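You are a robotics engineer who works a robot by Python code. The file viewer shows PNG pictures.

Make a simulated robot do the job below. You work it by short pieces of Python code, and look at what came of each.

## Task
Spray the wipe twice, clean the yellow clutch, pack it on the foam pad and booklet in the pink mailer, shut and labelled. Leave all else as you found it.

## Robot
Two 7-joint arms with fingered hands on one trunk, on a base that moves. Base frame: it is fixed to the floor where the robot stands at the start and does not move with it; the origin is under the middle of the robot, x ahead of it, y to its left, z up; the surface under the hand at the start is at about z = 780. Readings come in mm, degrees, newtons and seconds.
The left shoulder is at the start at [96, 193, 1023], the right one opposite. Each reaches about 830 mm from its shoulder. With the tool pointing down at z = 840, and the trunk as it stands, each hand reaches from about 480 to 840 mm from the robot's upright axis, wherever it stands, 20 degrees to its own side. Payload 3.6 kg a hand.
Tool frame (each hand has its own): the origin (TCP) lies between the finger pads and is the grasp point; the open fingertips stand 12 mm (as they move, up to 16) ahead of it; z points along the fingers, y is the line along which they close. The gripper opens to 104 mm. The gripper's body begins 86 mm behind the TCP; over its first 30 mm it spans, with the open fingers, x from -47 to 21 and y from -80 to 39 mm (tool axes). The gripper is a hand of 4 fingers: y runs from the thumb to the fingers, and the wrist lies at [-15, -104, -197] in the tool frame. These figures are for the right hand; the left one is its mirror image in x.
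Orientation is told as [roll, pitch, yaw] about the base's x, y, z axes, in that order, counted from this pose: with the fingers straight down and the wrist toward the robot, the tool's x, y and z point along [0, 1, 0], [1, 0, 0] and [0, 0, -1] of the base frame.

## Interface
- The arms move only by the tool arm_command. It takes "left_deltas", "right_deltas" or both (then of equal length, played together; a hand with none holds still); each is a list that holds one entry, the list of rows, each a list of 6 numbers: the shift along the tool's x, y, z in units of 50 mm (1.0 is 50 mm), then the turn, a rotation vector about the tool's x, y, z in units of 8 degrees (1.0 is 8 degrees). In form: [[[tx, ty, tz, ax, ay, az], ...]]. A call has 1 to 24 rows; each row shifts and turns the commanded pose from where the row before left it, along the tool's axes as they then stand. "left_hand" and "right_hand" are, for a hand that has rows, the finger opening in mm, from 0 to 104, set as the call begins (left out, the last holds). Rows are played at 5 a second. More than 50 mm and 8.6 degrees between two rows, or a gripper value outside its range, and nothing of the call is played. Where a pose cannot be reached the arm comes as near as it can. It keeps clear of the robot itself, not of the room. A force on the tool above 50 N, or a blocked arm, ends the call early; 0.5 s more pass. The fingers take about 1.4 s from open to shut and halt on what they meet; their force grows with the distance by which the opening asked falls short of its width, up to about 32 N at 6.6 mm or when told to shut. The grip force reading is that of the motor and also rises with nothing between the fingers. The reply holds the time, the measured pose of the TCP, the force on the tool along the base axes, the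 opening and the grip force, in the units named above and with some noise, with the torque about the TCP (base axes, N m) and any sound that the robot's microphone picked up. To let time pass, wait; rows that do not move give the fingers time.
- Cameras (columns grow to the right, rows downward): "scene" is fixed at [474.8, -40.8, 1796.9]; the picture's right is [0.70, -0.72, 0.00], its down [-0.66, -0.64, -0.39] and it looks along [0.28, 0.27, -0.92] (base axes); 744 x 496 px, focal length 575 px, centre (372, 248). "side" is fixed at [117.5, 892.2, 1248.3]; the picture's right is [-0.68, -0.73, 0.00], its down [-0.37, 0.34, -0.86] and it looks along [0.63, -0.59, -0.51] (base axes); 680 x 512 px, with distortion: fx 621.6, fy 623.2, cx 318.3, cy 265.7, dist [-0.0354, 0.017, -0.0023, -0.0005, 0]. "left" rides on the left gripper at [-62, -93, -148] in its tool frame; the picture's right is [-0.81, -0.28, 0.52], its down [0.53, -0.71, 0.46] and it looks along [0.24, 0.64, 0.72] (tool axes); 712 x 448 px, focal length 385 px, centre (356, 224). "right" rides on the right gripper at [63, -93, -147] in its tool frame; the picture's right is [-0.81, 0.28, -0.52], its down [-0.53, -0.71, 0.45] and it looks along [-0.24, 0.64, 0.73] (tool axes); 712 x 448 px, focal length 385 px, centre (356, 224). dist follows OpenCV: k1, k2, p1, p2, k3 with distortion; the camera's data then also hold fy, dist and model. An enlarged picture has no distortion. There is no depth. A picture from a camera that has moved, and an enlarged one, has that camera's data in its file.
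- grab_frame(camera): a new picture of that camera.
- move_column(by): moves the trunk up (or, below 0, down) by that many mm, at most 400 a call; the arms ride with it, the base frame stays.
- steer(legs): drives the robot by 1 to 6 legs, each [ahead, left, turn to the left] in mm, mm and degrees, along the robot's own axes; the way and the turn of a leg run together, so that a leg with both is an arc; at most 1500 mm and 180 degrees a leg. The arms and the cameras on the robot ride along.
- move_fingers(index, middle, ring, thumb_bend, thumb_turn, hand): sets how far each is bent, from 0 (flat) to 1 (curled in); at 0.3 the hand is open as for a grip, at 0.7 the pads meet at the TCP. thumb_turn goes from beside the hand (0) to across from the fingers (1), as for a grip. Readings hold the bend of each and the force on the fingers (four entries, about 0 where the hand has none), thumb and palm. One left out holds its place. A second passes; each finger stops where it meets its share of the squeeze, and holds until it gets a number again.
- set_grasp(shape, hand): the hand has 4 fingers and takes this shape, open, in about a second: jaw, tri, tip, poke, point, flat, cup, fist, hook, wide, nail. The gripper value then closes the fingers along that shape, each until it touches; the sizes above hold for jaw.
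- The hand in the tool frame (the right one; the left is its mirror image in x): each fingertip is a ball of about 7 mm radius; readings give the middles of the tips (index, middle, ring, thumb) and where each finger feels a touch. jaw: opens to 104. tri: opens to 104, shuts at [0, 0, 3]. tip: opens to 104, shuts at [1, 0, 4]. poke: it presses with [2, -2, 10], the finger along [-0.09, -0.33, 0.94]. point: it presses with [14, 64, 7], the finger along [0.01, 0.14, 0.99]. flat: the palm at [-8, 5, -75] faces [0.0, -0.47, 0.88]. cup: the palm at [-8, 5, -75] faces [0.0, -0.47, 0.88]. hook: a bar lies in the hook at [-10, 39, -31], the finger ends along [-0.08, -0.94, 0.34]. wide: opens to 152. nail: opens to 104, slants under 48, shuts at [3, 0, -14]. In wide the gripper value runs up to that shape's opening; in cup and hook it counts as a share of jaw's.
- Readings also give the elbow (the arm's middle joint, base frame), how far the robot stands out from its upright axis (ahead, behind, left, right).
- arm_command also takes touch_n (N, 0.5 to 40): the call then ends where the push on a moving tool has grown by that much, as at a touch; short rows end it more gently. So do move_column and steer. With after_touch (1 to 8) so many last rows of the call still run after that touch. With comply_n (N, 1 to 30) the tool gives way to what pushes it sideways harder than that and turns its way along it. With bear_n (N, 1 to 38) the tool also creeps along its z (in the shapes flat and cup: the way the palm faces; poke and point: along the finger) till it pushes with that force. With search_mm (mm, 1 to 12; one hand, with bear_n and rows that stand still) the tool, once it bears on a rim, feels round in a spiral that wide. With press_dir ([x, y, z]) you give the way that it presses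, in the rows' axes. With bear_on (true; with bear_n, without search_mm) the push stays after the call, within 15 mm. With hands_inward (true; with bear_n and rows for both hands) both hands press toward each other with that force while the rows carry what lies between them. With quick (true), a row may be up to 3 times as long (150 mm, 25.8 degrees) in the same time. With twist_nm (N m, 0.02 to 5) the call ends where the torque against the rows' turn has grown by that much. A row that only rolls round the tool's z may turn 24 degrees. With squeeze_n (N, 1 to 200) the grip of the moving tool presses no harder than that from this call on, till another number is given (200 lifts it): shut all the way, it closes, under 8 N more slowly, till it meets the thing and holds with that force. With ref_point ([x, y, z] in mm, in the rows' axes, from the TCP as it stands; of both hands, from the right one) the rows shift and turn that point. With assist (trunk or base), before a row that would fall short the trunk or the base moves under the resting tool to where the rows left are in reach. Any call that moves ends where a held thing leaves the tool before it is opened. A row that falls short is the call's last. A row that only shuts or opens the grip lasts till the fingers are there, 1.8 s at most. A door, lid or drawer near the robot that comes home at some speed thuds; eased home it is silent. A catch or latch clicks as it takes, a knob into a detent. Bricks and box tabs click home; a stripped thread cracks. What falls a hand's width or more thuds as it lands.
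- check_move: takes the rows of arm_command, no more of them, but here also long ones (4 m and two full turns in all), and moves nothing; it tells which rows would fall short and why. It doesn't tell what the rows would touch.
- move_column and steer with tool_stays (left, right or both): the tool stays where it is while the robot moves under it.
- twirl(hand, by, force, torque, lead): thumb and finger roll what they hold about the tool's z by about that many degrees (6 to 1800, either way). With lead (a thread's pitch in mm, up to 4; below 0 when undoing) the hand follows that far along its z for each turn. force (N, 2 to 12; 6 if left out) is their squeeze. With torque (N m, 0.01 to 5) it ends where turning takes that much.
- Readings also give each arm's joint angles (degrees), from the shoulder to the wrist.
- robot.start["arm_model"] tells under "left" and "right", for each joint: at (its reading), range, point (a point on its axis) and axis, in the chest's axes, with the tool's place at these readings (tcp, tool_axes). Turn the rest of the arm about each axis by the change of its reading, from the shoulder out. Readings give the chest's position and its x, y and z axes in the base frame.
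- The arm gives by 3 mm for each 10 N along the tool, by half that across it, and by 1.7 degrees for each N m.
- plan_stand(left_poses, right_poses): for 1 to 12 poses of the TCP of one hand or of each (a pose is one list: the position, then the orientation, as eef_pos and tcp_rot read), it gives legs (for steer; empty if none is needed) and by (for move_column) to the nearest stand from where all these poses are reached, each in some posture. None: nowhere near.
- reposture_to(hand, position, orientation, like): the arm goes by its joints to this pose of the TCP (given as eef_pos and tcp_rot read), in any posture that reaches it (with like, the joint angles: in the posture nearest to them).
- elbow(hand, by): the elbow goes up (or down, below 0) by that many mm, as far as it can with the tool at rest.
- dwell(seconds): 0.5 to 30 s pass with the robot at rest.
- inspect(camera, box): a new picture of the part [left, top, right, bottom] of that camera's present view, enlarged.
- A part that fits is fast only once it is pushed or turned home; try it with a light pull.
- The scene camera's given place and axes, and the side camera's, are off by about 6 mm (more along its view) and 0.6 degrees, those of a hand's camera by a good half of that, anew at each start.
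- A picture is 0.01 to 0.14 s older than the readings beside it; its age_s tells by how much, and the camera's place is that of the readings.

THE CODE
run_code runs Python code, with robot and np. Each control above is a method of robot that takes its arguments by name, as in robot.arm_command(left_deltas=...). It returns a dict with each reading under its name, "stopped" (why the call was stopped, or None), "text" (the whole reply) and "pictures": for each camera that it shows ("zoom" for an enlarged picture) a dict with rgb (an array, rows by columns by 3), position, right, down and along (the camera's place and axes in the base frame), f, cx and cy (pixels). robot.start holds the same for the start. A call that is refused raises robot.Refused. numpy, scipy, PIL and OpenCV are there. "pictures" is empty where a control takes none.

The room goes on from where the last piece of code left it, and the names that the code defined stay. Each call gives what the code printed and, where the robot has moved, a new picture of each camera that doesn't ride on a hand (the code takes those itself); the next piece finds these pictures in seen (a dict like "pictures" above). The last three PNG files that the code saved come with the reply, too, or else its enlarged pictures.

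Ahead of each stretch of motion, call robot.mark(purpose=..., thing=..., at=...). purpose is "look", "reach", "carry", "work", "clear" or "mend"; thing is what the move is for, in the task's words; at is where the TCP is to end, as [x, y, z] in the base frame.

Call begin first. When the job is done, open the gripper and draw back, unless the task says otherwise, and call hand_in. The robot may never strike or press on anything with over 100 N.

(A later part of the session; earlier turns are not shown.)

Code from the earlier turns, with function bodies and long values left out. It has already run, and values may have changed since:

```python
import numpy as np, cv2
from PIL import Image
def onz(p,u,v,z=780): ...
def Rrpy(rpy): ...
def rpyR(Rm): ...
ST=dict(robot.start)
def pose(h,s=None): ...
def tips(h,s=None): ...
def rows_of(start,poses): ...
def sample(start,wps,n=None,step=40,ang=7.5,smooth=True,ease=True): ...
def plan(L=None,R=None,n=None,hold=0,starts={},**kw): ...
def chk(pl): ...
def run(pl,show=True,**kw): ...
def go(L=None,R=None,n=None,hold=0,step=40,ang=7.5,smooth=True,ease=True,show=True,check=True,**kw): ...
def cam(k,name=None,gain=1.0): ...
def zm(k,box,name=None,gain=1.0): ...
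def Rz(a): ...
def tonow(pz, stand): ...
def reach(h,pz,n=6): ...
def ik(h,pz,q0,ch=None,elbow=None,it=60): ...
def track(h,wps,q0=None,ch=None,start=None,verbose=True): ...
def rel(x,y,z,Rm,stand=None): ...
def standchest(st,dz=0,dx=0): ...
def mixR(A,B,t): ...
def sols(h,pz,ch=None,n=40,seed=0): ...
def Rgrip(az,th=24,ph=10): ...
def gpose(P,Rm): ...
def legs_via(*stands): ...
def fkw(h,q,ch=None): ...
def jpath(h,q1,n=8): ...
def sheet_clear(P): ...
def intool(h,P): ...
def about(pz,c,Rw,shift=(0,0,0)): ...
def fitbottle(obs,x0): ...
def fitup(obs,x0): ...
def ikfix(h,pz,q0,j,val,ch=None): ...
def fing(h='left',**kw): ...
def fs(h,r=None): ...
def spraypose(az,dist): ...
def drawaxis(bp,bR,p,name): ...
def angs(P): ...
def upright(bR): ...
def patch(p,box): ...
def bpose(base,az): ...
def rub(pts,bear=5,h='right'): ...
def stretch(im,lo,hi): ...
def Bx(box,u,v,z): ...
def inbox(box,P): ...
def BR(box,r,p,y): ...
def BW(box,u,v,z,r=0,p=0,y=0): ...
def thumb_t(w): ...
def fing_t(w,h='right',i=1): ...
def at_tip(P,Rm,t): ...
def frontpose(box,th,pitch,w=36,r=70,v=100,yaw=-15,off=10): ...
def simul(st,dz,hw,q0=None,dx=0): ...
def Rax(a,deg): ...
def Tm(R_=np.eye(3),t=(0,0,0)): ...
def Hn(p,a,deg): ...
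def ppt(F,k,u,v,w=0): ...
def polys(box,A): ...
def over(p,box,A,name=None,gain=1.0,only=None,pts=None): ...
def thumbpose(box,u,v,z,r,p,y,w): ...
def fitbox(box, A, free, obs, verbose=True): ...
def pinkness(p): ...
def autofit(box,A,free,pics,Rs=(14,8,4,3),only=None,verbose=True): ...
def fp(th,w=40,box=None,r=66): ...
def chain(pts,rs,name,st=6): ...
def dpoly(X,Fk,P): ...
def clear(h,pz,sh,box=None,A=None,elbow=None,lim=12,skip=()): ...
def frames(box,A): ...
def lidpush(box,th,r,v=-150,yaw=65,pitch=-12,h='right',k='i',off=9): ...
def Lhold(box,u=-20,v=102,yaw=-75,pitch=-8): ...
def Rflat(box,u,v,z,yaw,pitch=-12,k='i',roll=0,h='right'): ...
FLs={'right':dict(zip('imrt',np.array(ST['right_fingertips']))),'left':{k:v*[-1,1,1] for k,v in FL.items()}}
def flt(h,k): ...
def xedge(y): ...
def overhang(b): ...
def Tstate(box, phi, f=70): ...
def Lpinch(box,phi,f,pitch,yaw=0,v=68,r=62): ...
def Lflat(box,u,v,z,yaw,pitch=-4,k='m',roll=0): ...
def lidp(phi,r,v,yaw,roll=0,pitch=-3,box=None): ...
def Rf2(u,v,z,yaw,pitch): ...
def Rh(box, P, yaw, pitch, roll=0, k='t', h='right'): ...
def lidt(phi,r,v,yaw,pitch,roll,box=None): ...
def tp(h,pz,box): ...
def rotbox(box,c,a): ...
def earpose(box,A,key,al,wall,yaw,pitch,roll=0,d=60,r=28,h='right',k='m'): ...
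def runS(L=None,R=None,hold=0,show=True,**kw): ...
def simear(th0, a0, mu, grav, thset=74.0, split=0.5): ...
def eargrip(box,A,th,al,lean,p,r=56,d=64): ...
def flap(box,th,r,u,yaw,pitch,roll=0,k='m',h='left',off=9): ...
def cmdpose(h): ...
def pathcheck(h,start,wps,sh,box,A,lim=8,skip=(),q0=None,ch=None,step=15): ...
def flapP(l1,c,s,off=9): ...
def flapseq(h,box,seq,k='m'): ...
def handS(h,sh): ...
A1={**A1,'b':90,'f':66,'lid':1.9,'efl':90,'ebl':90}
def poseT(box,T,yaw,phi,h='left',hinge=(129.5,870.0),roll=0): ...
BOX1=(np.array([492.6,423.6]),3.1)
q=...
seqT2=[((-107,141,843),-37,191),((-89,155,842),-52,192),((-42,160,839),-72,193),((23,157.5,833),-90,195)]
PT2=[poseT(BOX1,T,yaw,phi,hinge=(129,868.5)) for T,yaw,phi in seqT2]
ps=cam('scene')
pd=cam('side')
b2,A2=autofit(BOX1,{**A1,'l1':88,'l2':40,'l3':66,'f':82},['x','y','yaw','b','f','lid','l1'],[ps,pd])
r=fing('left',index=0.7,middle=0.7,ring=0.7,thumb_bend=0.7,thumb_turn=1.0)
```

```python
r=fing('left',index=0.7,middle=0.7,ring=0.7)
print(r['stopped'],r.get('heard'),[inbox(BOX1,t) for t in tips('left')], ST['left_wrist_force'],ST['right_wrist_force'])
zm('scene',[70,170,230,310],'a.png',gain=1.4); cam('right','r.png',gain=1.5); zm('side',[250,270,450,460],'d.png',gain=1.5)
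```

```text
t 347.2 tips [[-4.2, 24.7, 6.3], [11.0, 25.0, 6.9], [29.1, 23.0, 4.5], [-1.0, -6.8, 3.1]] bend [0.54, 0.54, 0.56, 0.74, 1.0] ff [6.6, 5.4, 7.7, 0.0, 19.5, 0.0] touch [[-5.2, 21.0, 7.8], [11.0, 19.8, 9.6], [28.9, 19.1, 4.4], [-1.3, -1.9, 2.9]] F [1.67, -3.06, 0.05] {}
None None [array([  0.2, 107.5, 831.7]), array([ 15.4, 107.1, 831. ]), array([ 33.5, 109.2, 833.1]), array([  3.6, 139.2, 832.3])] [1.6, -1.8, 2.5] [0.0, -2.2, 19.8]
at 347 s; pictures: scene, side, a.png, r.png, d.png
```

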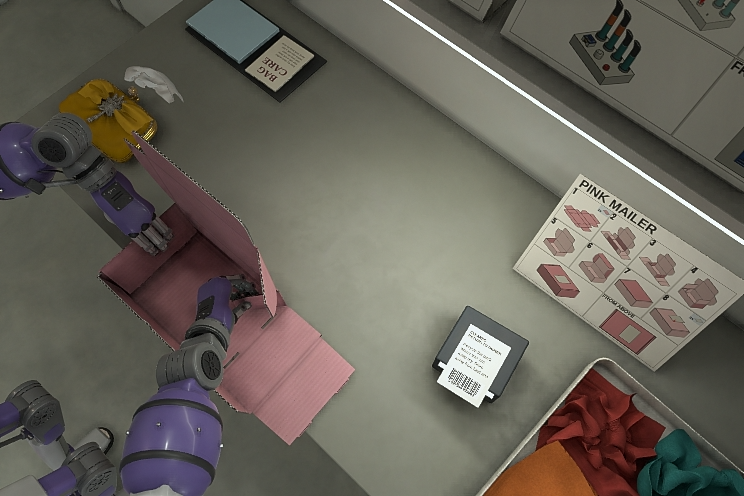

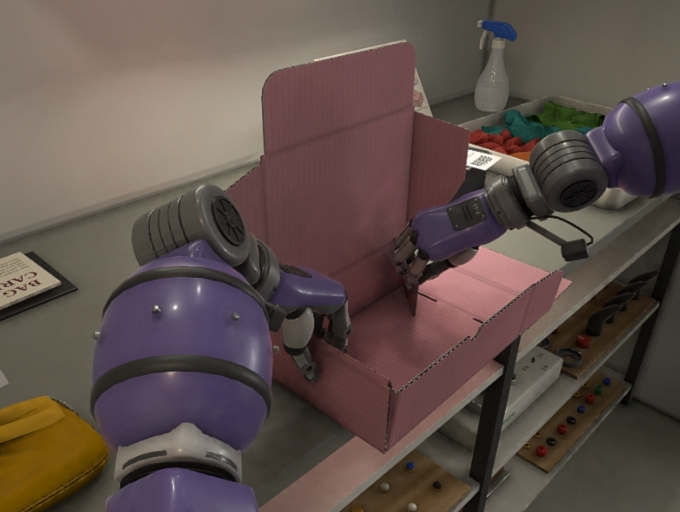

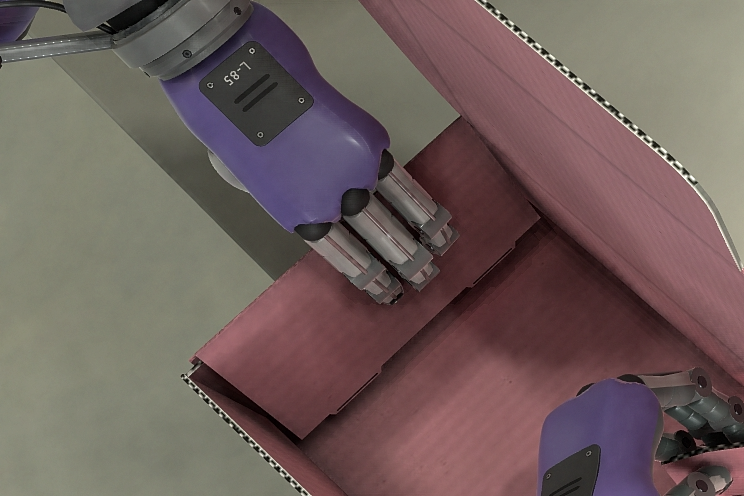

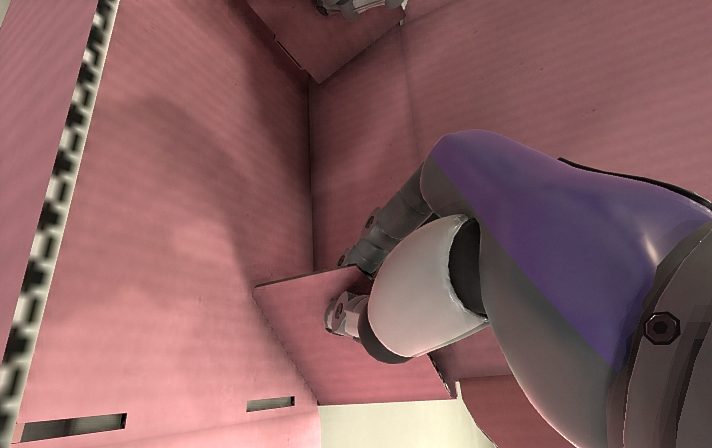

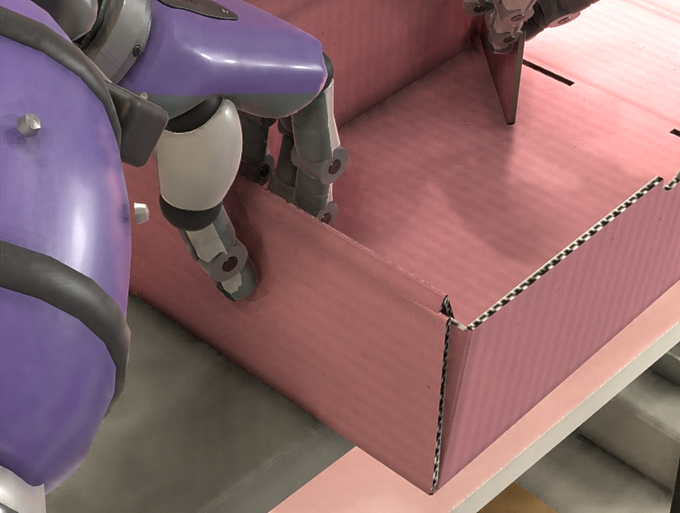

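```python
ps=cam('scene'); pd=cam('side')
b2,A2=autofit(BOX1,{**A1,'l1':88,'l2':40,'l3':115,'f':83},['x','y','yaw','b','f','lid','l1'],[ps,pd])
z1=zm('side',[365,365,425,410]); z2=zm('scene',[88,255,158,310]); 
Image.fromarray(np.clip(np.asarray(z1['rgb'])*1.6,0,255).astype(np.uint8)).save('a.png')
over(z2,b2,A2,'b.png',gain=1.6,only=['l1','l2','l3','f','efl'])
over(cam('right'),b2,A2,'r.png',gain=1.6,only=['l1','l2','l3','b','ebl'])
```

```text
{'x': 492.0, 'y': 424.7, 'yaw': 3.3, 'b': 89.6, 'f': 84.1, 'lid': 0.6, 'l1': 87.4} n 245 med 0.91 {'r3': 42, 'dr': 23, 'r2': 2, 'l3': 8, 'r1': 10, 'dl': 15, 'ebr': 8, 'base': 10, 'efr': 17, 'b': 7, 'lid': 10, 'efl': 1, 'ebl': 1, 'f': 17, 'tuck': 50, 'l1': 17, 'l2': 7}
at 347 s; pictures: a.png, b.png, r.png
```

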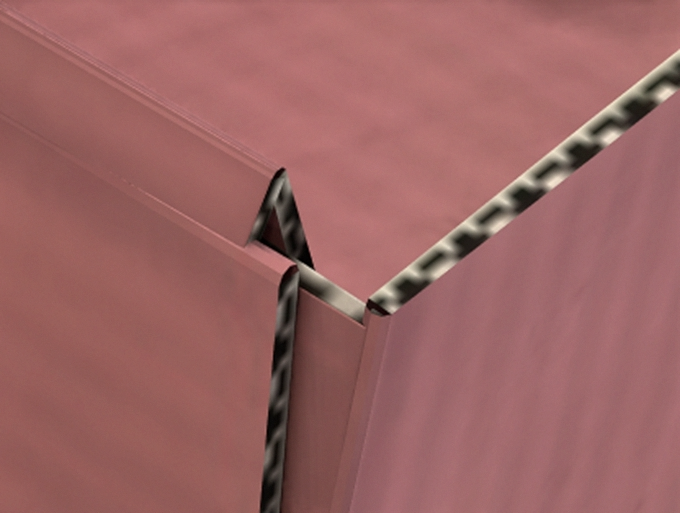

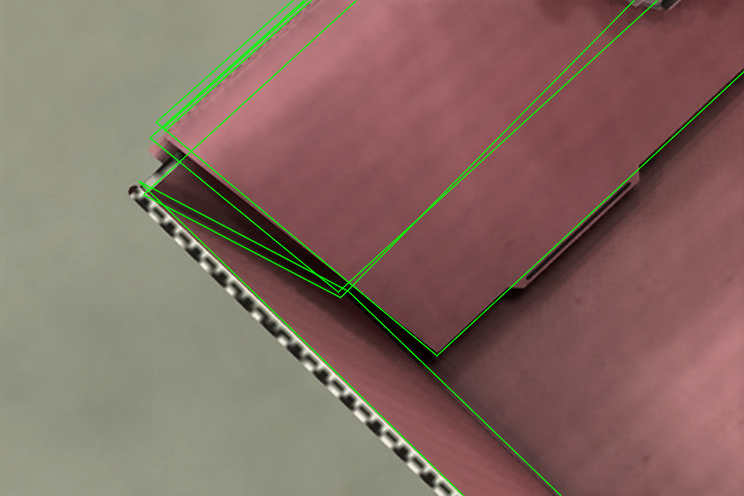

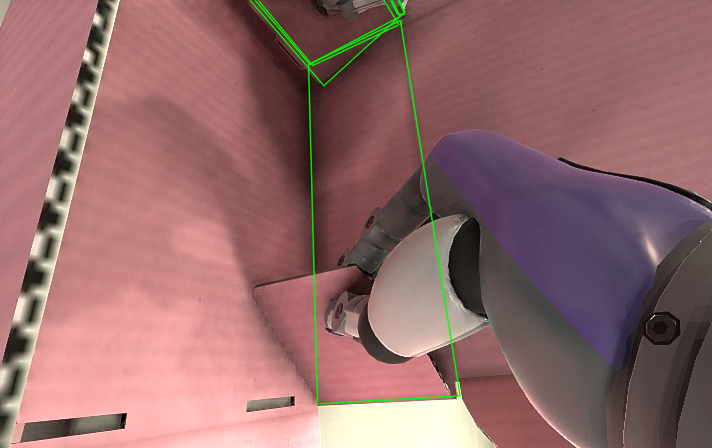

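```python
L0=pose('left')
robot.mark(purpose='work',thing='pink mailer: press the left inner wall home',at=[float(v) for v in L0[0]+[0,0,-14]])
S=[(L0[0]+[0,0,-d],L0[1]) for d in (3.5,7,10.5,14)]
r=runS(L=S,hold=2)
fs('left'); print(r['stopped'],r.get('heard'),[inbox(BOX1,t) for t in tips('left')])
zm('side',[365,365,425,410],'a.png',gain=1.6); zm('scene',[70,170,230,310],'b.png',gain=1.4); cam('right','r.png',gain=1.5)
```

```text
t 348.5 stopped None base [-38.7, 540.5, 3.3] chest [18.4, 545.9, 1136.8]
  left [489.8, 557.2, 832.7] [0.0, -5.3, -87.4] F [-0.6, 4.0, 21.3] w 13.8 g 22.4 ff [7.2, 5.3, 7.6, 0.0, 24.5, 0.0] q [79.9, 17.8, -42.5, 82.8, 76.0, -81.5, -47.7] el [267.0, 826.6, 940.3]
  right [536.5, 338.4, 833.5] [-29.9, -8.1, 67.0] F [1.2, -2.4, 18.5] w 0.0 g 32.7 ff [22.3, 9.5, 3.7, 0.0, 36.1, 0.0] q [114.4, 68.3, -106.8, 108.7, 56.3, -17.7, -10.5] el [204.0, 82.9, 1101.6]
  extra {'left_mean force': [-1.63, 4.95, 21.48], 'left_touch': [[-4.3, 17.9, 6.2], [11.2, 18.1, 8.1], [28.9, 17.0, 4.4], [-0.8, -0.7, 3.1]], 'right_mean force': [2.29, -2.0, 18.86], 'right_still pressing with': 20, 'right_touch': [[6.4, 4.2, 3.9], [-12.0, 1.0, 2.4], [-25.7, -0.8, -1.4], [-1.4, -0.7, 3.2]], "left joints allow a turn about the tool's z of": [80.0, -150.0], 'stops so far': 1}
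t 348.5 tips [[-5.2, 22.6, 5.9], [11.0, 23.6, 7.3], [28.6, 21.7, 3.7], [-1.1, -5.1, 2.4]] bend [0.56, 0.56, 0.57, 0.74, 1.0] ff [7.2, 5.3, 7.6, 0.0, 24.5, 0.0] touch [[-4.3, 17.9, 6.2], [11.2, 18.1, 8.1], [28.9, 17.0, 4.4], [-0.8, -0.7, 3.1]] F [-1.63, 4.95, 21.48] {}
None None [array([ -1. , 110.6, 828.9]), array([ 15.2, 109.3, 827.6]), array([ 32.8, 111.4, 831. ]), array([  3.4, 138.4, 829.8])]
at 349 s; pictures: scene, side, a.png, b.png, r.png
```

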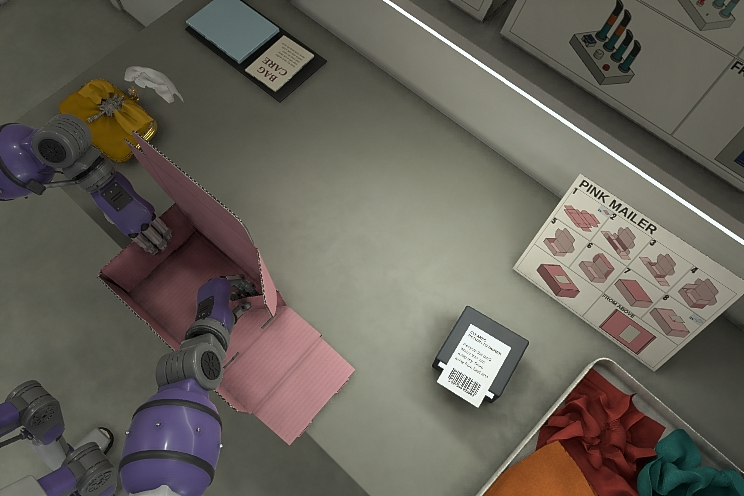

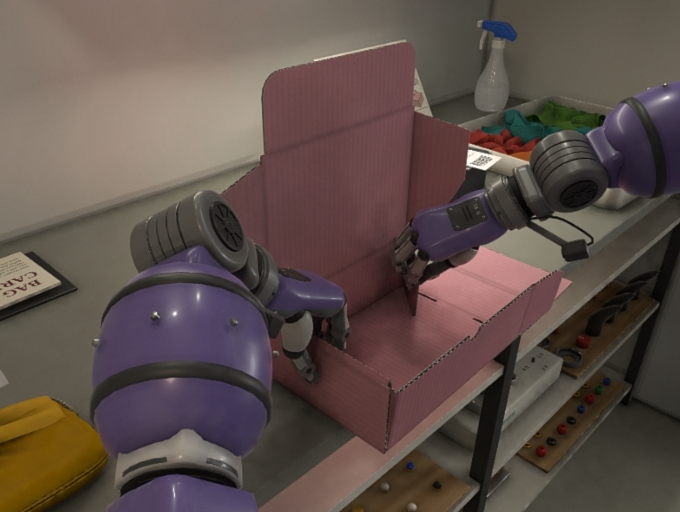

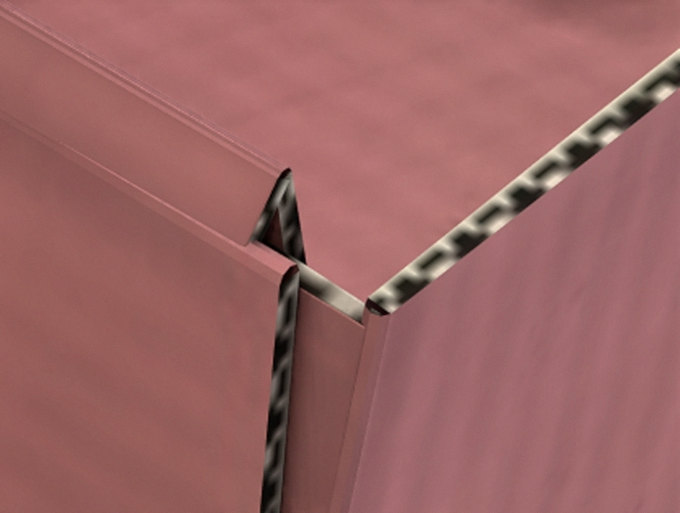

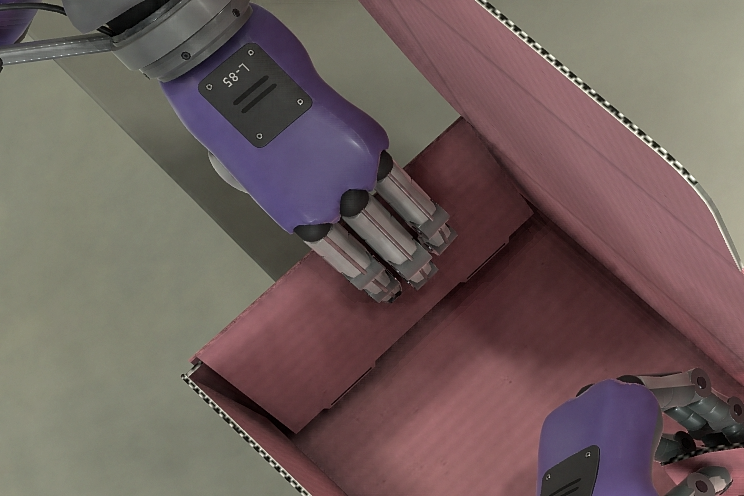

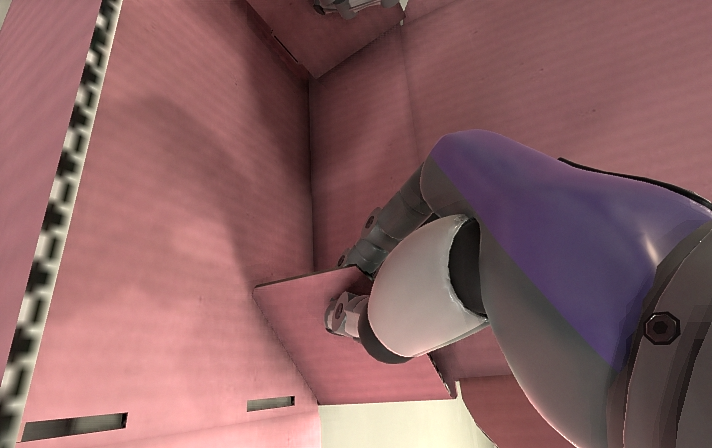

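```python
BOX1=(np.array([492.0,424.0]),3.3); A1={**A1,'l1':88,'l2':40,'l3':118,'f':84,'b':90,'lid':0.5,'ebr':127,'dr':46}
def hh(pzL,shL,pzR,shR,lim=15):
    X,N=handS('left',shL); Y,M=handS('right',shR); X=X.copy(); Y=Y.copy()
    X[:,:3]=X[:,:3]@pzL[1].T+pzL[0]; Y[:,:3]=Y[:,:3]@pzR[1].T+pzR[0]
    D=np.linalg.norm(X[:,None,:3]-Y[None,:,:3],axis=2)-X[:,None,3]-Y[None,:,3]; i,j=np.unravel_index(D.argmin(),D.shape)
    return f'L{N[i]}-R{M[j]} {D.min():.0f}'
# ridge position from the two fixed cameras
z1=zm('side',[365,365,425,410]); z2=zm('scene',[88,255,158,310],'b.png',gain=1.6)
print('ridge front end', inbox(BOX1,onz(z1,288,170,873)))
wq=46
def Rpress(u,v,z,yaw,roll,pitch): return at_tip(Bx(BOX1,u,v,z),Rz(BOX1[1]+yaw)@Rax([1,0,0],roll)@Rrpy([0,pitch,0]),fing_t(wq,'right',1))
R0=pose('right')
up1=(R0[0]+R0[1]@np.array([0,0,-28.])+[0,0,18],R0[1])
for yaw,roll,pitch in ((85,-15,0),(75,-20,-5),(85,-20,-10)):
    tgt=Rpress(-54,131,880,yaw,roll,pitch); via=Rpress(-52,60,905,yaw-4,roll-4,pitch-2); via2=Rpress(-54,124,894,yaw,roll,pitch)
    print(yaw,roll,pitch,rpyR(tgt[1]),[np.round(inbox(BOX1,tgt[0]+tgt[1]@t)).tolist() for t in [fing_t(wq,'right',i) for i in range(3)]+[thumb_t(wq)]],hh(pose('left'),16.0,tgt,float(wq)))
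    pathcheck('right',R0,[up1,via,via2,tgt],float(wq),BOX1,A1,lim=5,skip=('ebr',))
    chk(plan(R=[up1,via,via2,tgt]))
```

```text
ridge front end [-88.6 131.5 873. ]
85 -15 0 [-15.    0.   88.3] [[-71.0, 133.0, 877.0], [-54.0, 131.0, 880.0], [-38.0, 131.0, 888.0], [-70.0, 72.0, 878.0]] Lpalm-Rr 21
(18, [-68.0, 103.0, 882.0], 0, ['l1:i 5', 'l2:i -2', 'l2:m 2', 'l3:i -1', 'l3:m 2'])
right end q [ 126.8   48.3 -107.   122.    79.   -38.1  -12.4]
9 rows: every row is in reach
right fingertips at the last pose, as now bent (base frame): [[414.0, 529.0, 864.0], [430.0, 526.0, 870.0], [444.0, 525.0, 878.0], [418.0, 516.0, 868.0]]
75 -20 -5 [-20.1  -4.7  80. ] [[-70.0, 136.0, 875.0], [-54.0, 131.0, 880.0], [-39.0, 128.0, 890.0], [-78.0, 75.0, 873.0]] Lpalm-Rr 22
(19, [-72.0, 105.0, 878.0], 0, ['l1:i 3', 'l2:i -2', 'l2:m 2', 'l3:i -1', 'l3:m 2'])
right end q [ 119.3   51.6 -102.5  129.8   52.7  -40.4   10.9]
9 rows: every row is in reach
right fingertips at the last pose, as now bent (base frame): [[412.0, 531.0, 861.0], [426.0, 526.0, 868.0], [439.0, 522.0, 877.0], [413.0, 519.0, 865.0]]
85 -20 -10 [-20.3  -9.4  91.8] [[-70.0, 133.0, 875.0], [-54.0, 131.0, 880.0], [-39.0, 130.0, 890.0], [-66.0, 72.0, 868.0]] Lpalm-Rr 23
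(18, [-66.0, 102.0, 876.0], 0, ['l1:i 3', 'l2:i -3', 'l2:m 2', 'l3:i -2', 'l3:m 2'])
right end q [ 123.    54.3 -108.8  123.8   76.   -25.1  -19.8]
9 rows: every row is in reach
right fingertips at the last pose, as now bent (base frame): [[416.0, 529.0, 859.0], [431.0, 526.0, 866.0], [444.0, 524.0, 875.0], [420.0, 516.0, 862.0]]
at 349 s; pictures: scene, side, b.png
```

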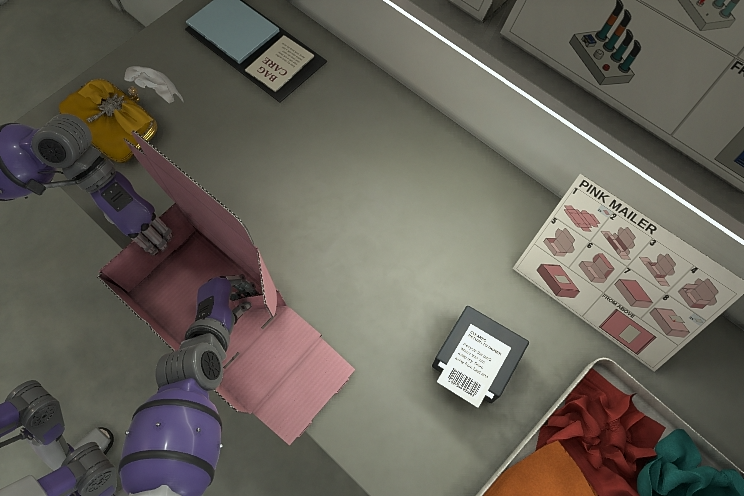

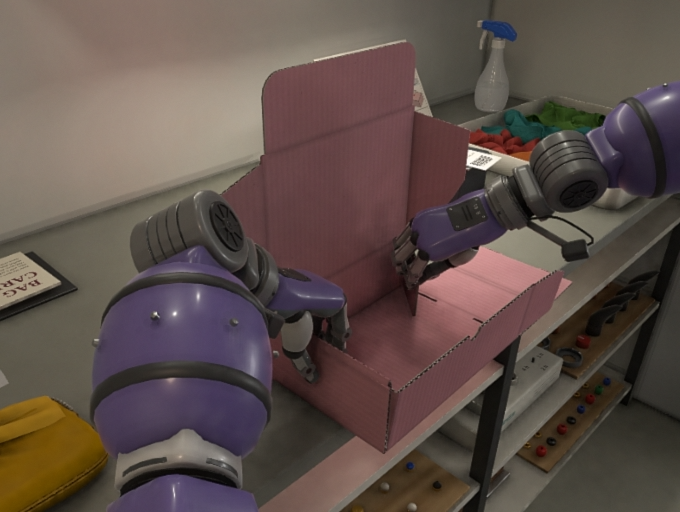

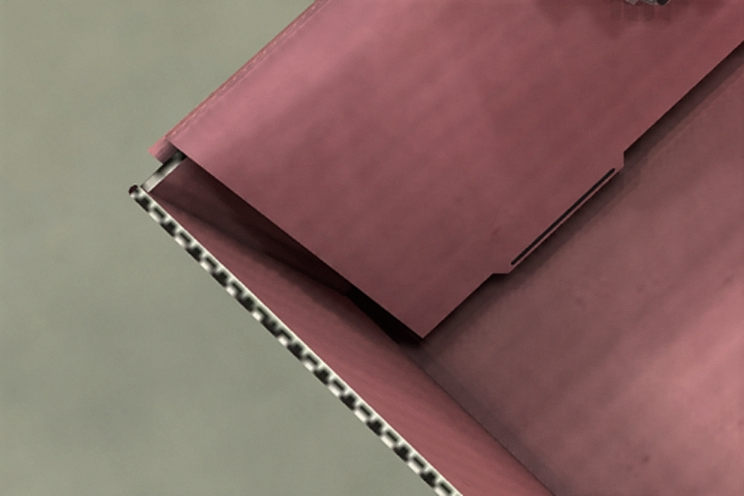

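```python
tgt=Rpress(-47,131.5,888,86,-6,-3); via=Rpress(-50,62,910,80,-14,-5); via2=Rpress(-48,120,898,85,-7,-3)
print(hh(pose('left'),16.0,Rpress(-47,131.5,872,86,-6,-3),float(wq)))
Rc=cmdpose('right'); Rc=(Rc[0]+[0,0,-3],Rc[1])
S=[(Rc[0]+[0,0,4],Rc[1])]+sample(pose('right'),[up1,via,via2,tgt],step=32)
robot.mark(purpose='reach',thing='pink mailer: top of the left wall',at=[float(v) for v in tgt[0]])
pl={'right_deltas':[rows_of(Rc,S)]}; chk(pl); r=run(pl,right_hand=wq)
print('err',pose('right')[0]-tgt[0],[inbox(BOX1,t) for t in tips('right')],[inbox(BOX1,t) for t in tips('left')])
ps=cam('scene'); pd=cam('side')
b2,A2=autofit(BOX1,{**A1,'ebr':70},['x','y','yaw','b','f','lid','ebr'],[ps,pd])
over(zm('scene',[70,150,330,400]),b2,A2,'a.png',gain=1.3); cam('right','r.png',gain=1.5); zm('side',[310,320,430,410],'d.png',gain=1.5)
```

```text
Lpalm-Rr 9
11 rows: every row is in reach
right fingertips at the last pose, as now bent (base frame): [[421.0, 529.0, 881.0], [437.0, 527.0, 884.0], [452.0, 526.0, 889.0], [425.0, 517.0, 884.0]]
t 351.7 stopped None base [-38.7, 540.4, 3.3] chest [19.5, 545.5, 1137.5]
  left [490.6, 558.5, 830.2] [-0.2, -5.1, -87.2] F [-1.1, 6.4, 16.9] w 8.5 g 18.6 ff [6.0, 3.9, 5.6, 0.1, 21.1, 0.0] q [79.6, 17.9, -42.6, 82.5, 75.9, -81.3, -47.9] el [267.1, 825.2, 942.4]
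  right [424.5, 522.4, 887.4] [-5.4, -2.5, 89.4] F [0.2, -0.2, 0.2] w 44.9 g 0.0 ff [0.0, 0.0, 0.1, 0.1, 0.1, 0.0] q [125.6, 47.3, -104.6, 113.2, 102.2, -40.3, -29.7] el [291.8, 157.6, 1137.5]
  extra {'left_touch': [[-5.8, 16.9, 6.3], [10.9, 15.0, 7.5], [28.4, 14.9, 2.9], [-0.9, 2.4, 1.7]], "right joints allow a turn about the tool's z of": [160.0, -170.0], 'stops so far': 1}
err [-1.6 -0.5 -2.4] [array([-65.3, 133.3, 884.3]), array([-47.6, 131.1, 885.6]), array([-32.4, 131.4, 891.2]), array([-63.7,  70.9, 882.9])] [array([  0.9, 113.7, 826.2]), array([ 17.5, 113.5, 826.2]), array([ 33.8, 114.2, 829. ]), array([  6.1, 136.6, 829.8])]
{'x': 495.5, 'y': 422.6, 'yaw': 4.9, 'b': 89.1, 'f': 84.0, 'lid': 1.5, 'ebr': 100.5} n 222 med 0.85 {'r3': 41, 'dr': 14, 'r2': 2, 'l3': 4, 'r1': 10, 'dl': 17, 'ebr': 5, 'base': 14, 'efr': 19, 'b': 7, 'lid': 11, 'f': 12, 'tuck': 50, 'l1': 12, 'l2': 4}
at 352 s; pictures: scene, side, a.png, r.png, d.png
```

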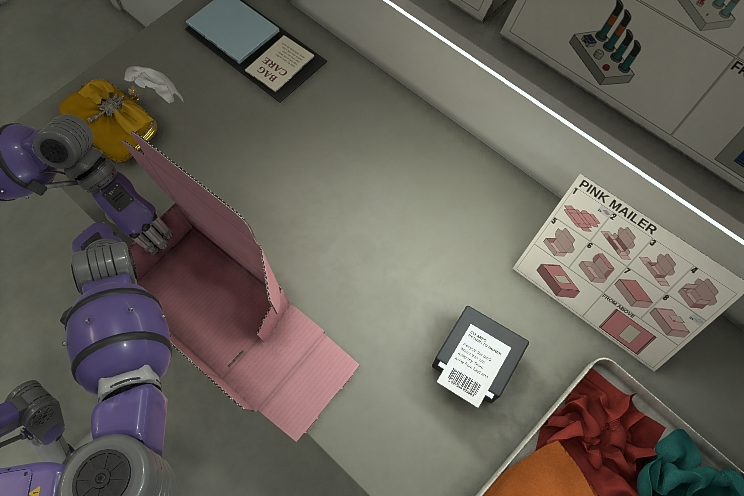

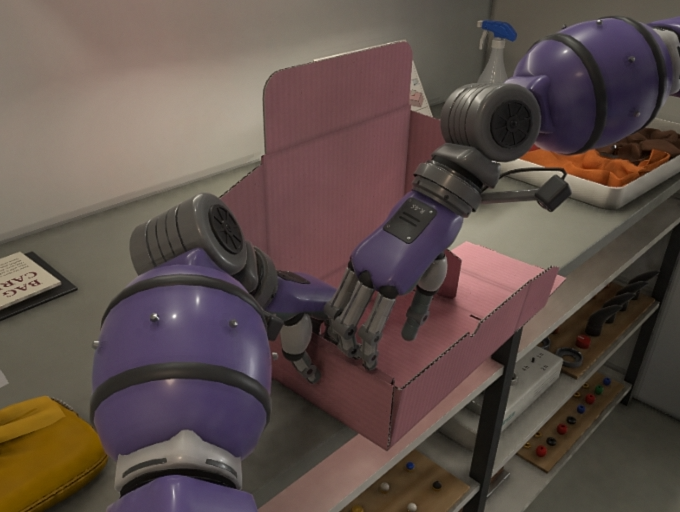

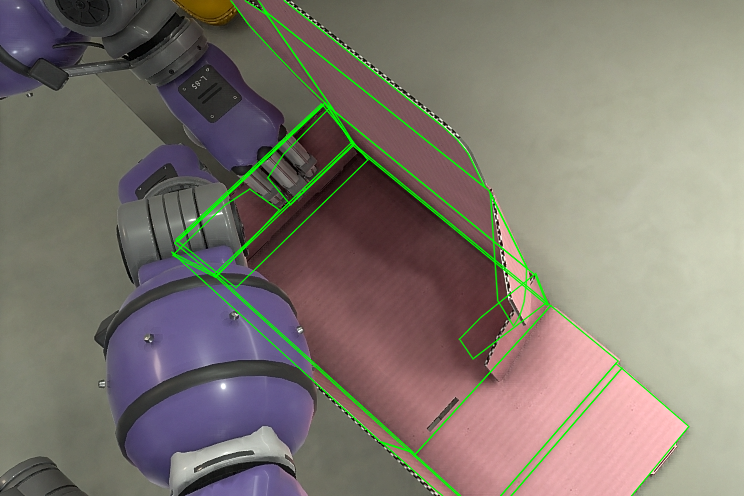

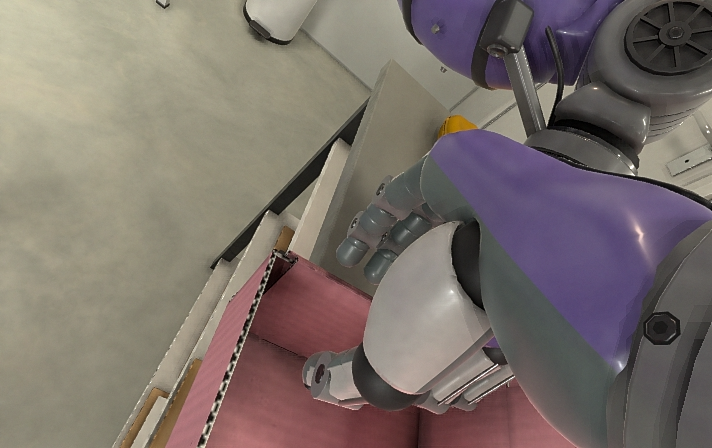

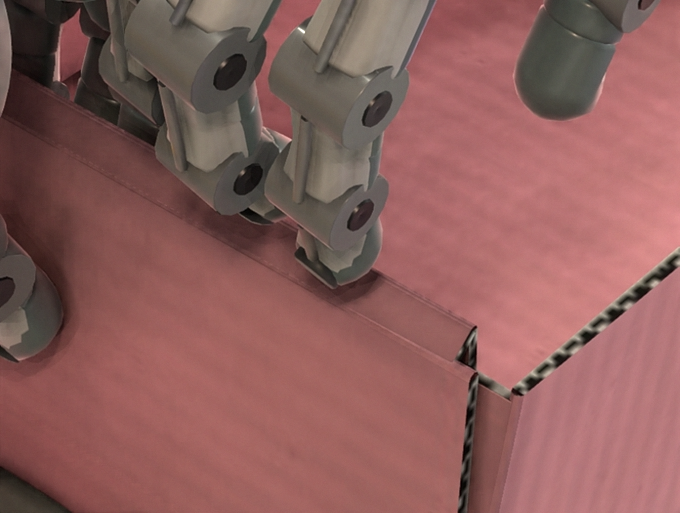

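```python
BOX1=b2; print([inbox(BOX1,t) for t in tips('right')],[inbox(BOX1,t) for t in tips('left')])
print('ridge',inbox(BOX1,onz(zm('side',[310,320,430,410]),476,326,871)))
S=sample(pose('right'),[Rpress(-47,130.5,880,86,-6,-3)],n=1)+[Rpress(-47,130.3,z,86,-6,-3) for z in (875,870,865,861,857)]
robot.mark(purpose='work',thing='pink mailer: press the top of the left wall down',at=[float(v) for v in S[2][0]])
r=runS(R=S,touch_n=25,hold=0)
fs('left'); fs('right'); print([inbox(BOX1,t) for t in tips('right')])
zm('side',[310,320,430,410],'d.png',gain=1.5); zm('right',[220,220,420,380],'r.png',gain=1.6)
```

```text
[array([-65. , 136.7, 884.3]), array([-47.3, 134. , 885.6]), array([-32.1, 133.8, 891.2]), array([-65.1,  74.3, 882.9])] [array([  0.7, 115.2, 826.2]), array([ 17.3, 114.6, 826.2]), array([ 33.5, 114.9, 829. ]), array([  6.4, 138.1, 829.8])]
ridge [-87.3 128.3 871. ]
t 353.6 stopped stopped in row 6 (left hand): the held thing left the tool; the commanded pose is now the measured one base [-38.6, 540.5, 3.3] chest [20.9, 543.8, 1137.3]
  left [490.2, 556.7, 822.2] [-0.4, -4.8, -86.9] F [0.6, -1.8, 0.2] w 9.1 g 4.0 ff [5.3, 0.0, 0.0, 0.0, 2.8, 0.1] q [79.1, 17.6, -42.9, 82.3, 75.3, -80.7, -47.7] el [265.8, 826.6, 938.9]
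  right [429.1, 519.7, 866.8] [-6.5, -4.0, 91.5] F [-2.4, 1.7, 3.4] w 46.0 g 0.1 ff [0.0, 1.3, 4.2, 0.0, 0.1, 0.0] q [121.5, 48.1, -103.5, 111.8, 102.6, -38.7, -35.9] el [290.4, 153.0, 1118.6]
  extra {'left_touch': [[-5.6, 6.4, 3.4], None, None, [2.0, -6.5, 4.2]], 'right_touch': [None, [-11.5, 25.6, 6.2], [-28.6, 30.1, 7.9], None], "right joints allow a turn about the tool's z of": [10.0, -160.0], 'stops so far': 1, 'stopped in row 6 (left hand)': 'the held thing left the tool; the commanded pose is now the measured one'}
t 353.6 tips [[-5.5, 9.7, 2.7], [11.0, 11.0, 3.2], [26.2, 8.7, 0.8], [1.2, -12.9, 3.9]] bend [0.68, 0.68, 0.69, 0.68, 1.0] ff [5.3, 0.0, 0.0, 0.0, 2.8, 0.1] touch [[-5.6, 6.4, 3.4], None, None, [2.0, -6.5, 4.2]] F None {}
t 353.6 tips [[6.1, 30.7, 3.9], [-10.4, 32.0, 4.5], [-28.8, 30.8, 1.1], [0.1, -31.4, 3.1]] bend [0.52, 0.51, 0.52, 0.52, 1.0] ff [0.0, 1.3, 4.2, 0.0, 0.1, 0.0] touch [None, [-11.5, 25.6, 6.2], [-28.6, 30.1, 7.9], None] F None {}
[array([-61.7, 133.5, 864.4]), array([-45.2, 133.8, 865.7]), array([-27.4, 131.2, 871.1]), array([-59.5,  71.3, 861.5])]
at 354 s; pictures: scene, side, d.png, r.png
```

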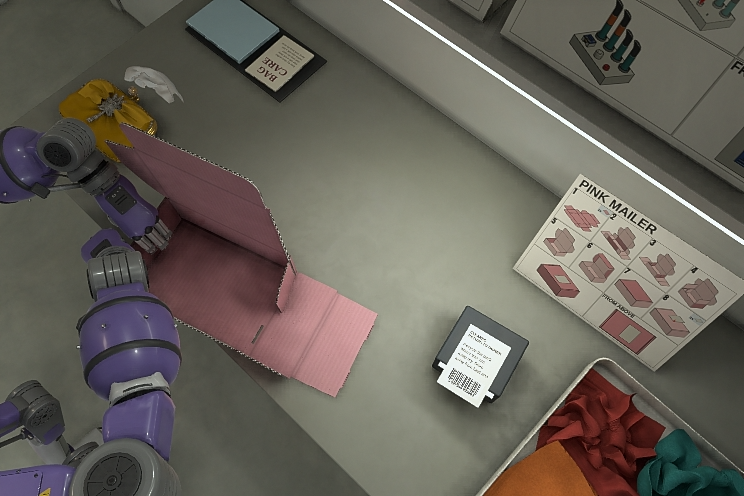

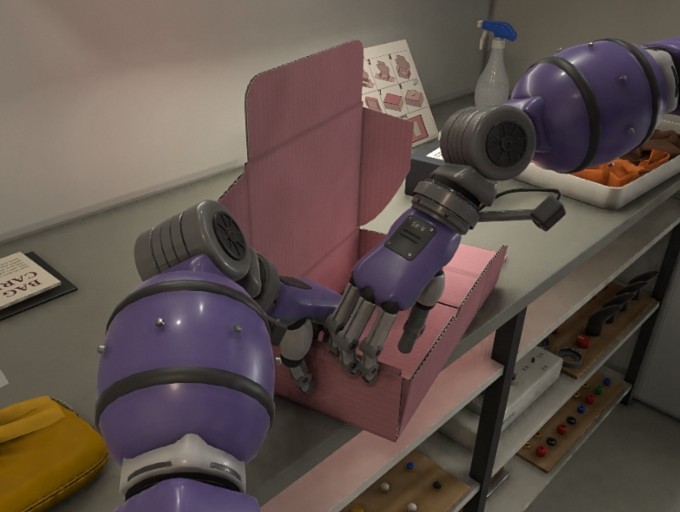

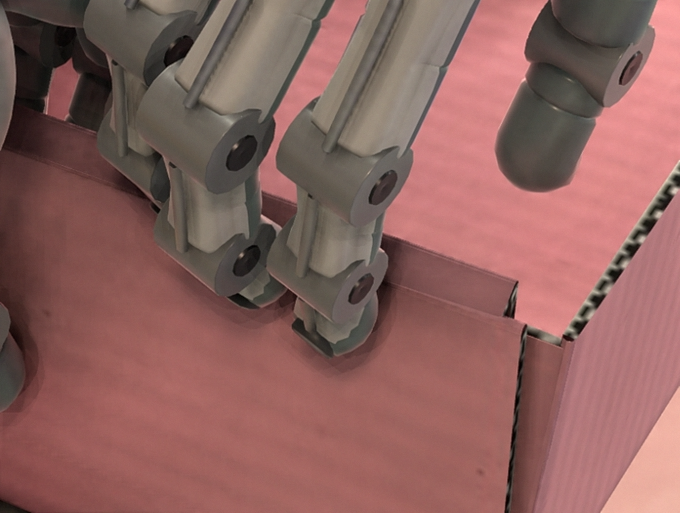

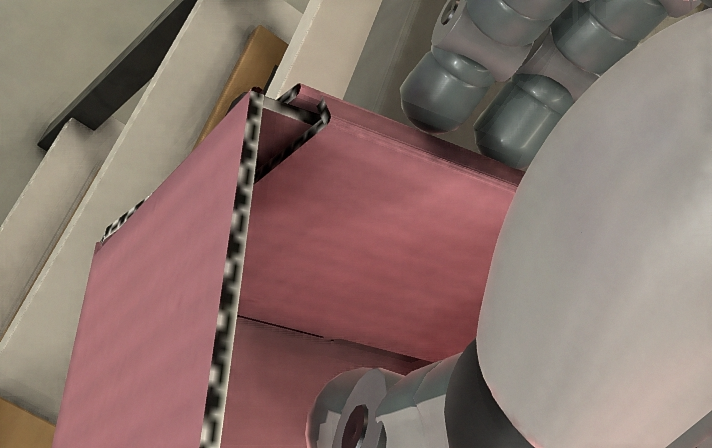

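```python
ps=cam('scene'); pd=cam('side')
c=Bx(BOX1,3,130,0)[:2]; ang=13; b0=(c+(Rz(ang)[:2,:2]@(BOX1[0]-c)),BOX1[1]+ang)
A0={**A1,'l1':90,'l2':50,'l3':127,'ebr':85,'b':89}
b2,A2=autofit(b0,A0,['x','y','yaw','b','f','lid','dr'],[ps,pd],Rs=(22,14,8,4,3))
b3,A3=autofit(b2,A2,['x','y','yaw','roll','pitch','dz','b','f','lid'],[ps,pd],Rs=(8,4,3))
print([inbox(b2,t) for t in tips('right')],[inbox(b2,t) for t in tips('left')],overhang(b2))
over(zm('scene',[130,150,390,410]),b2,A2,'a.png',gain=1.3); over(cam('right'),b2,A2,'r.png',gain=1.5,only=['l1','l2','l3','f','base']); over(cam('left'),b2,A2,'l.png',gain=1.5)
```

```text
{'x': 523.6, 'y': 433.3, 'yaw': 17.2, 'b': 90.9, 'f': 83.8, 'lid': -0.1, 'dr': 39.1} n 238 med 0.7 {'r3': 31, 'dr': 16, 'r2': 2, 'l3': 2, 'r1': 12, 'dl': 17, 'ebr': 7, 'base': 22, 'efr': 19, 'b': 5, 'lid': 14, 'ebl': 3, 'f': 24, 'tuck': 51, 'l1': 11, 'l2': 2}
{'x': 524.0, 'y': 432.3, 'yaw': 17.1, 'roll': -0.3, 'pitch': 1.3, 'dz': -1.5, 'b': 89.7, 'f': 85.5, 'lid': -0.2} n 246 med 0.77 {'r3': 32, 'dr': 16, 'r2': 2, 'l3': 2, 'r1': 13, 'dl': 16, 'ebr': 7, 'base': 29, 'efr': 21, 'b': 5, 'lid': 15, 'f': 23, 'tuck': 51, 'l1': 12, 'l2': 2}
[array([-61.7, 141.8, 864.4]), array([-45.5, 138.5, 865.7]), array([-28.7, 132.2, 871.1]), array([-72.8,  80.5, 861.5])] [array([ -3.1, 119.5, 820.4]), array([ 12.5, 114.2, 819.9]), array([ 27.9, 112.9, 821.9]), array([  8.8, 139.6, 817.2])] [93, 51, -22, -71]
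at 354 s; pictures: a.png, r.png, l.png
```

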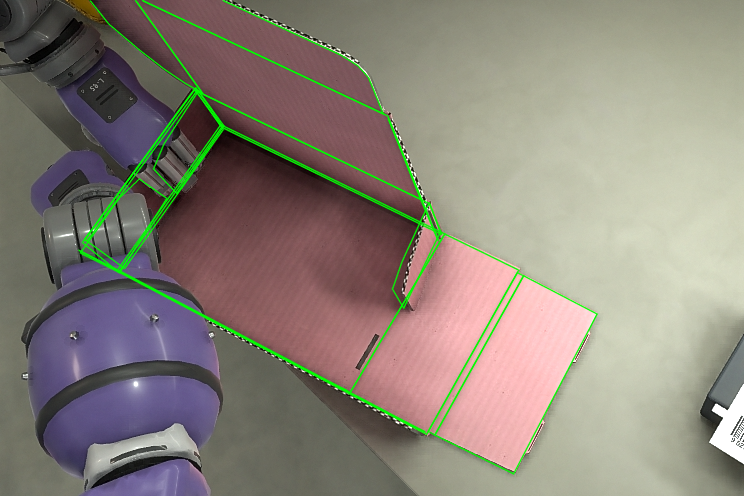

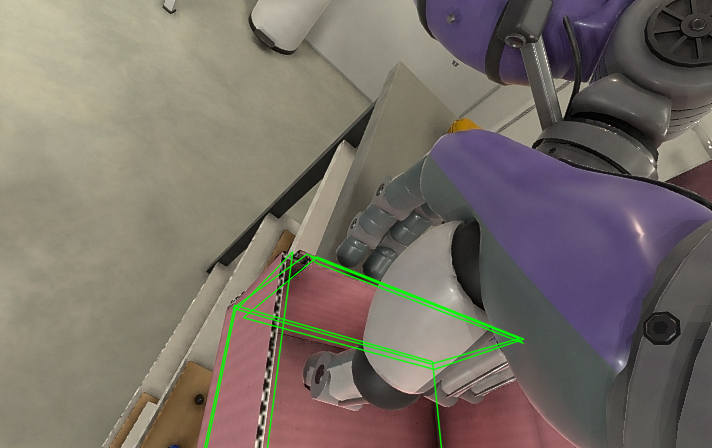

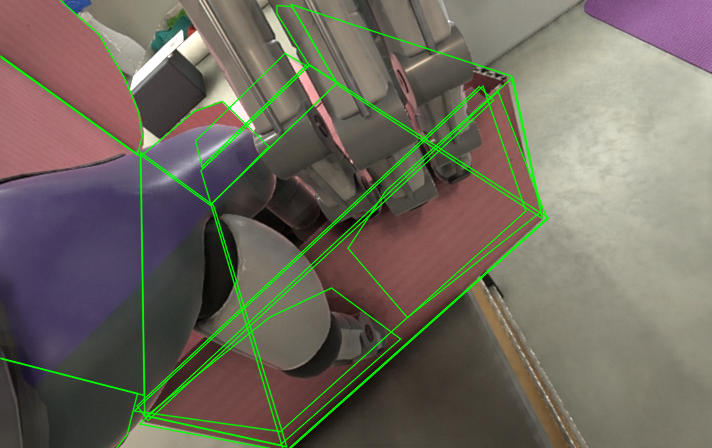

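```python
BOXa=BOX1
wq0=0.0
def Rgroove(box,u,v,z,yaw=86,roll=-6,pitch=0): return at_tip(Bx(box,u,v,z),Rz(box[1]+yaw)@Rax([1,0,0],roll)@Rrpy([0,pitch,0]),np.array([0,0,3.5]))
t1=(pose('right')[0]+[0,-3,24],pose('right')[1]); t2=Rgroove(BOXa,-62,124,893)
print(hh(pose('left'),16.0,Rgroove(BOXa,-62,128,872),0.0))
robot.mark(purpose='mend',thing='pink mailer: square it and take the left wall again',at=[float(v) for v in t2[0]])
r=go(R=[t1],n=2)
r=fing('left',index=0.85,middle=0.85,ring=0.85,thumb_bend=0.8)
print(r['stopped'],r.get('heard'))
ps=cam('scene'); pd=cam('side')
b2,A2=autofit(BOXa,A2,['x','y','yaw','b','f','lid'],[ps,pd],Rs=(30,22,14,8,4,3))
print([inbox(b2,t) for t in tips('right')],[inbox(b2,t) for t in tips('left')],overhang(b2))
zm('side',[310,320,430,410],'d.png',gain=1.5); zm('right',[220,220,420,380],'r.png',gain=1.6)
```

```text
Lpalm-Rr 13
t 355.1 stopped None base [-38.7, 540.4, 3.3] chest [21.2, 543.8, 1137.4]
  left [490.3, 556.5, 822.0] [-0.5, -5.0, -86.6] F [-1.0, -0.3, -0.5] w 6.3 g 10.1 ff [9.9, 0.2, 0.0, 0.1, 10.0, 0.0] q [79.0, 17.7, -42.9, 82.3, 75.3, -80.6, -47.6] el [261.0, 828.6, 938.6]
  right [429.0, 515.8, 889.8] [-6.2, -3.6, 91.4] F [-0.1, -0.3, -0.1] w 45.8 g 0.0 ff [0.1, 0.0, 0.1, 0.0, 0.1, 0.0] q [123.5, 49.0, -101.6, 112.7, 104.4, -41.8, -35.0] el [286.4, 149.3, 1131.8]
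  extra {'left_touch': [[-7.4, 9.5, 3.0], None, None, [1.1, -2.7, 3.6]], "right joints allow a turn about the tool's z of": [170.0, -160.0], 'stops so far': 1}
t 356.4 tips [[-7.0, 9.2, 1.4], [8.0, 3.5, -0.3], [26.0, -2.7, -4.5], [-2.5, -11.7, 2.7]] bend [0.7, 0.72, 0.74, 0.68, 1.0] ff [7.4, 9.5, 7.3, 0.1, 23.5, 0.1] touch [[-8.7, 4.9, 1.7], [5.8, -1.1, 1.5], [23.8, -7.4, -5.8], [-2.2, -8.6, 4.0]] F [0.6, -0.31, 0.01] {}
None None
{'x': 487.3, 'y': 423.8, 'yaw': 11.4, 'b': 93.0, 'f': 143.7, 'lid': -14.4} n 48 med 1.46 {'r3': 7, 'dr': 1, 'dl': 5, 'base': 6, 'b': 2, 'lid': 1, 'efl': 3, 'ebl': 5, 'f': 3, 'tuck': 9, 'l1': 4, 'l2': 2}
[array([-39.2, 133.1, 887.2]), array([-22.4, 129.3, 889.6]), array([ -6.3, 125.1, 894.7]), array([-44.3,  71. , 884.7])] [array([ 20.6, 121.3, 821.5]), array([ 36.3, 124.9, 822.6]), array([ 55.1, 128.7, 826.1]), array([ 28.1, 141.2, 818.5])] [102, 77, 30, -3]
at 356 s; pictures: scene, side, d.png, r.png
```

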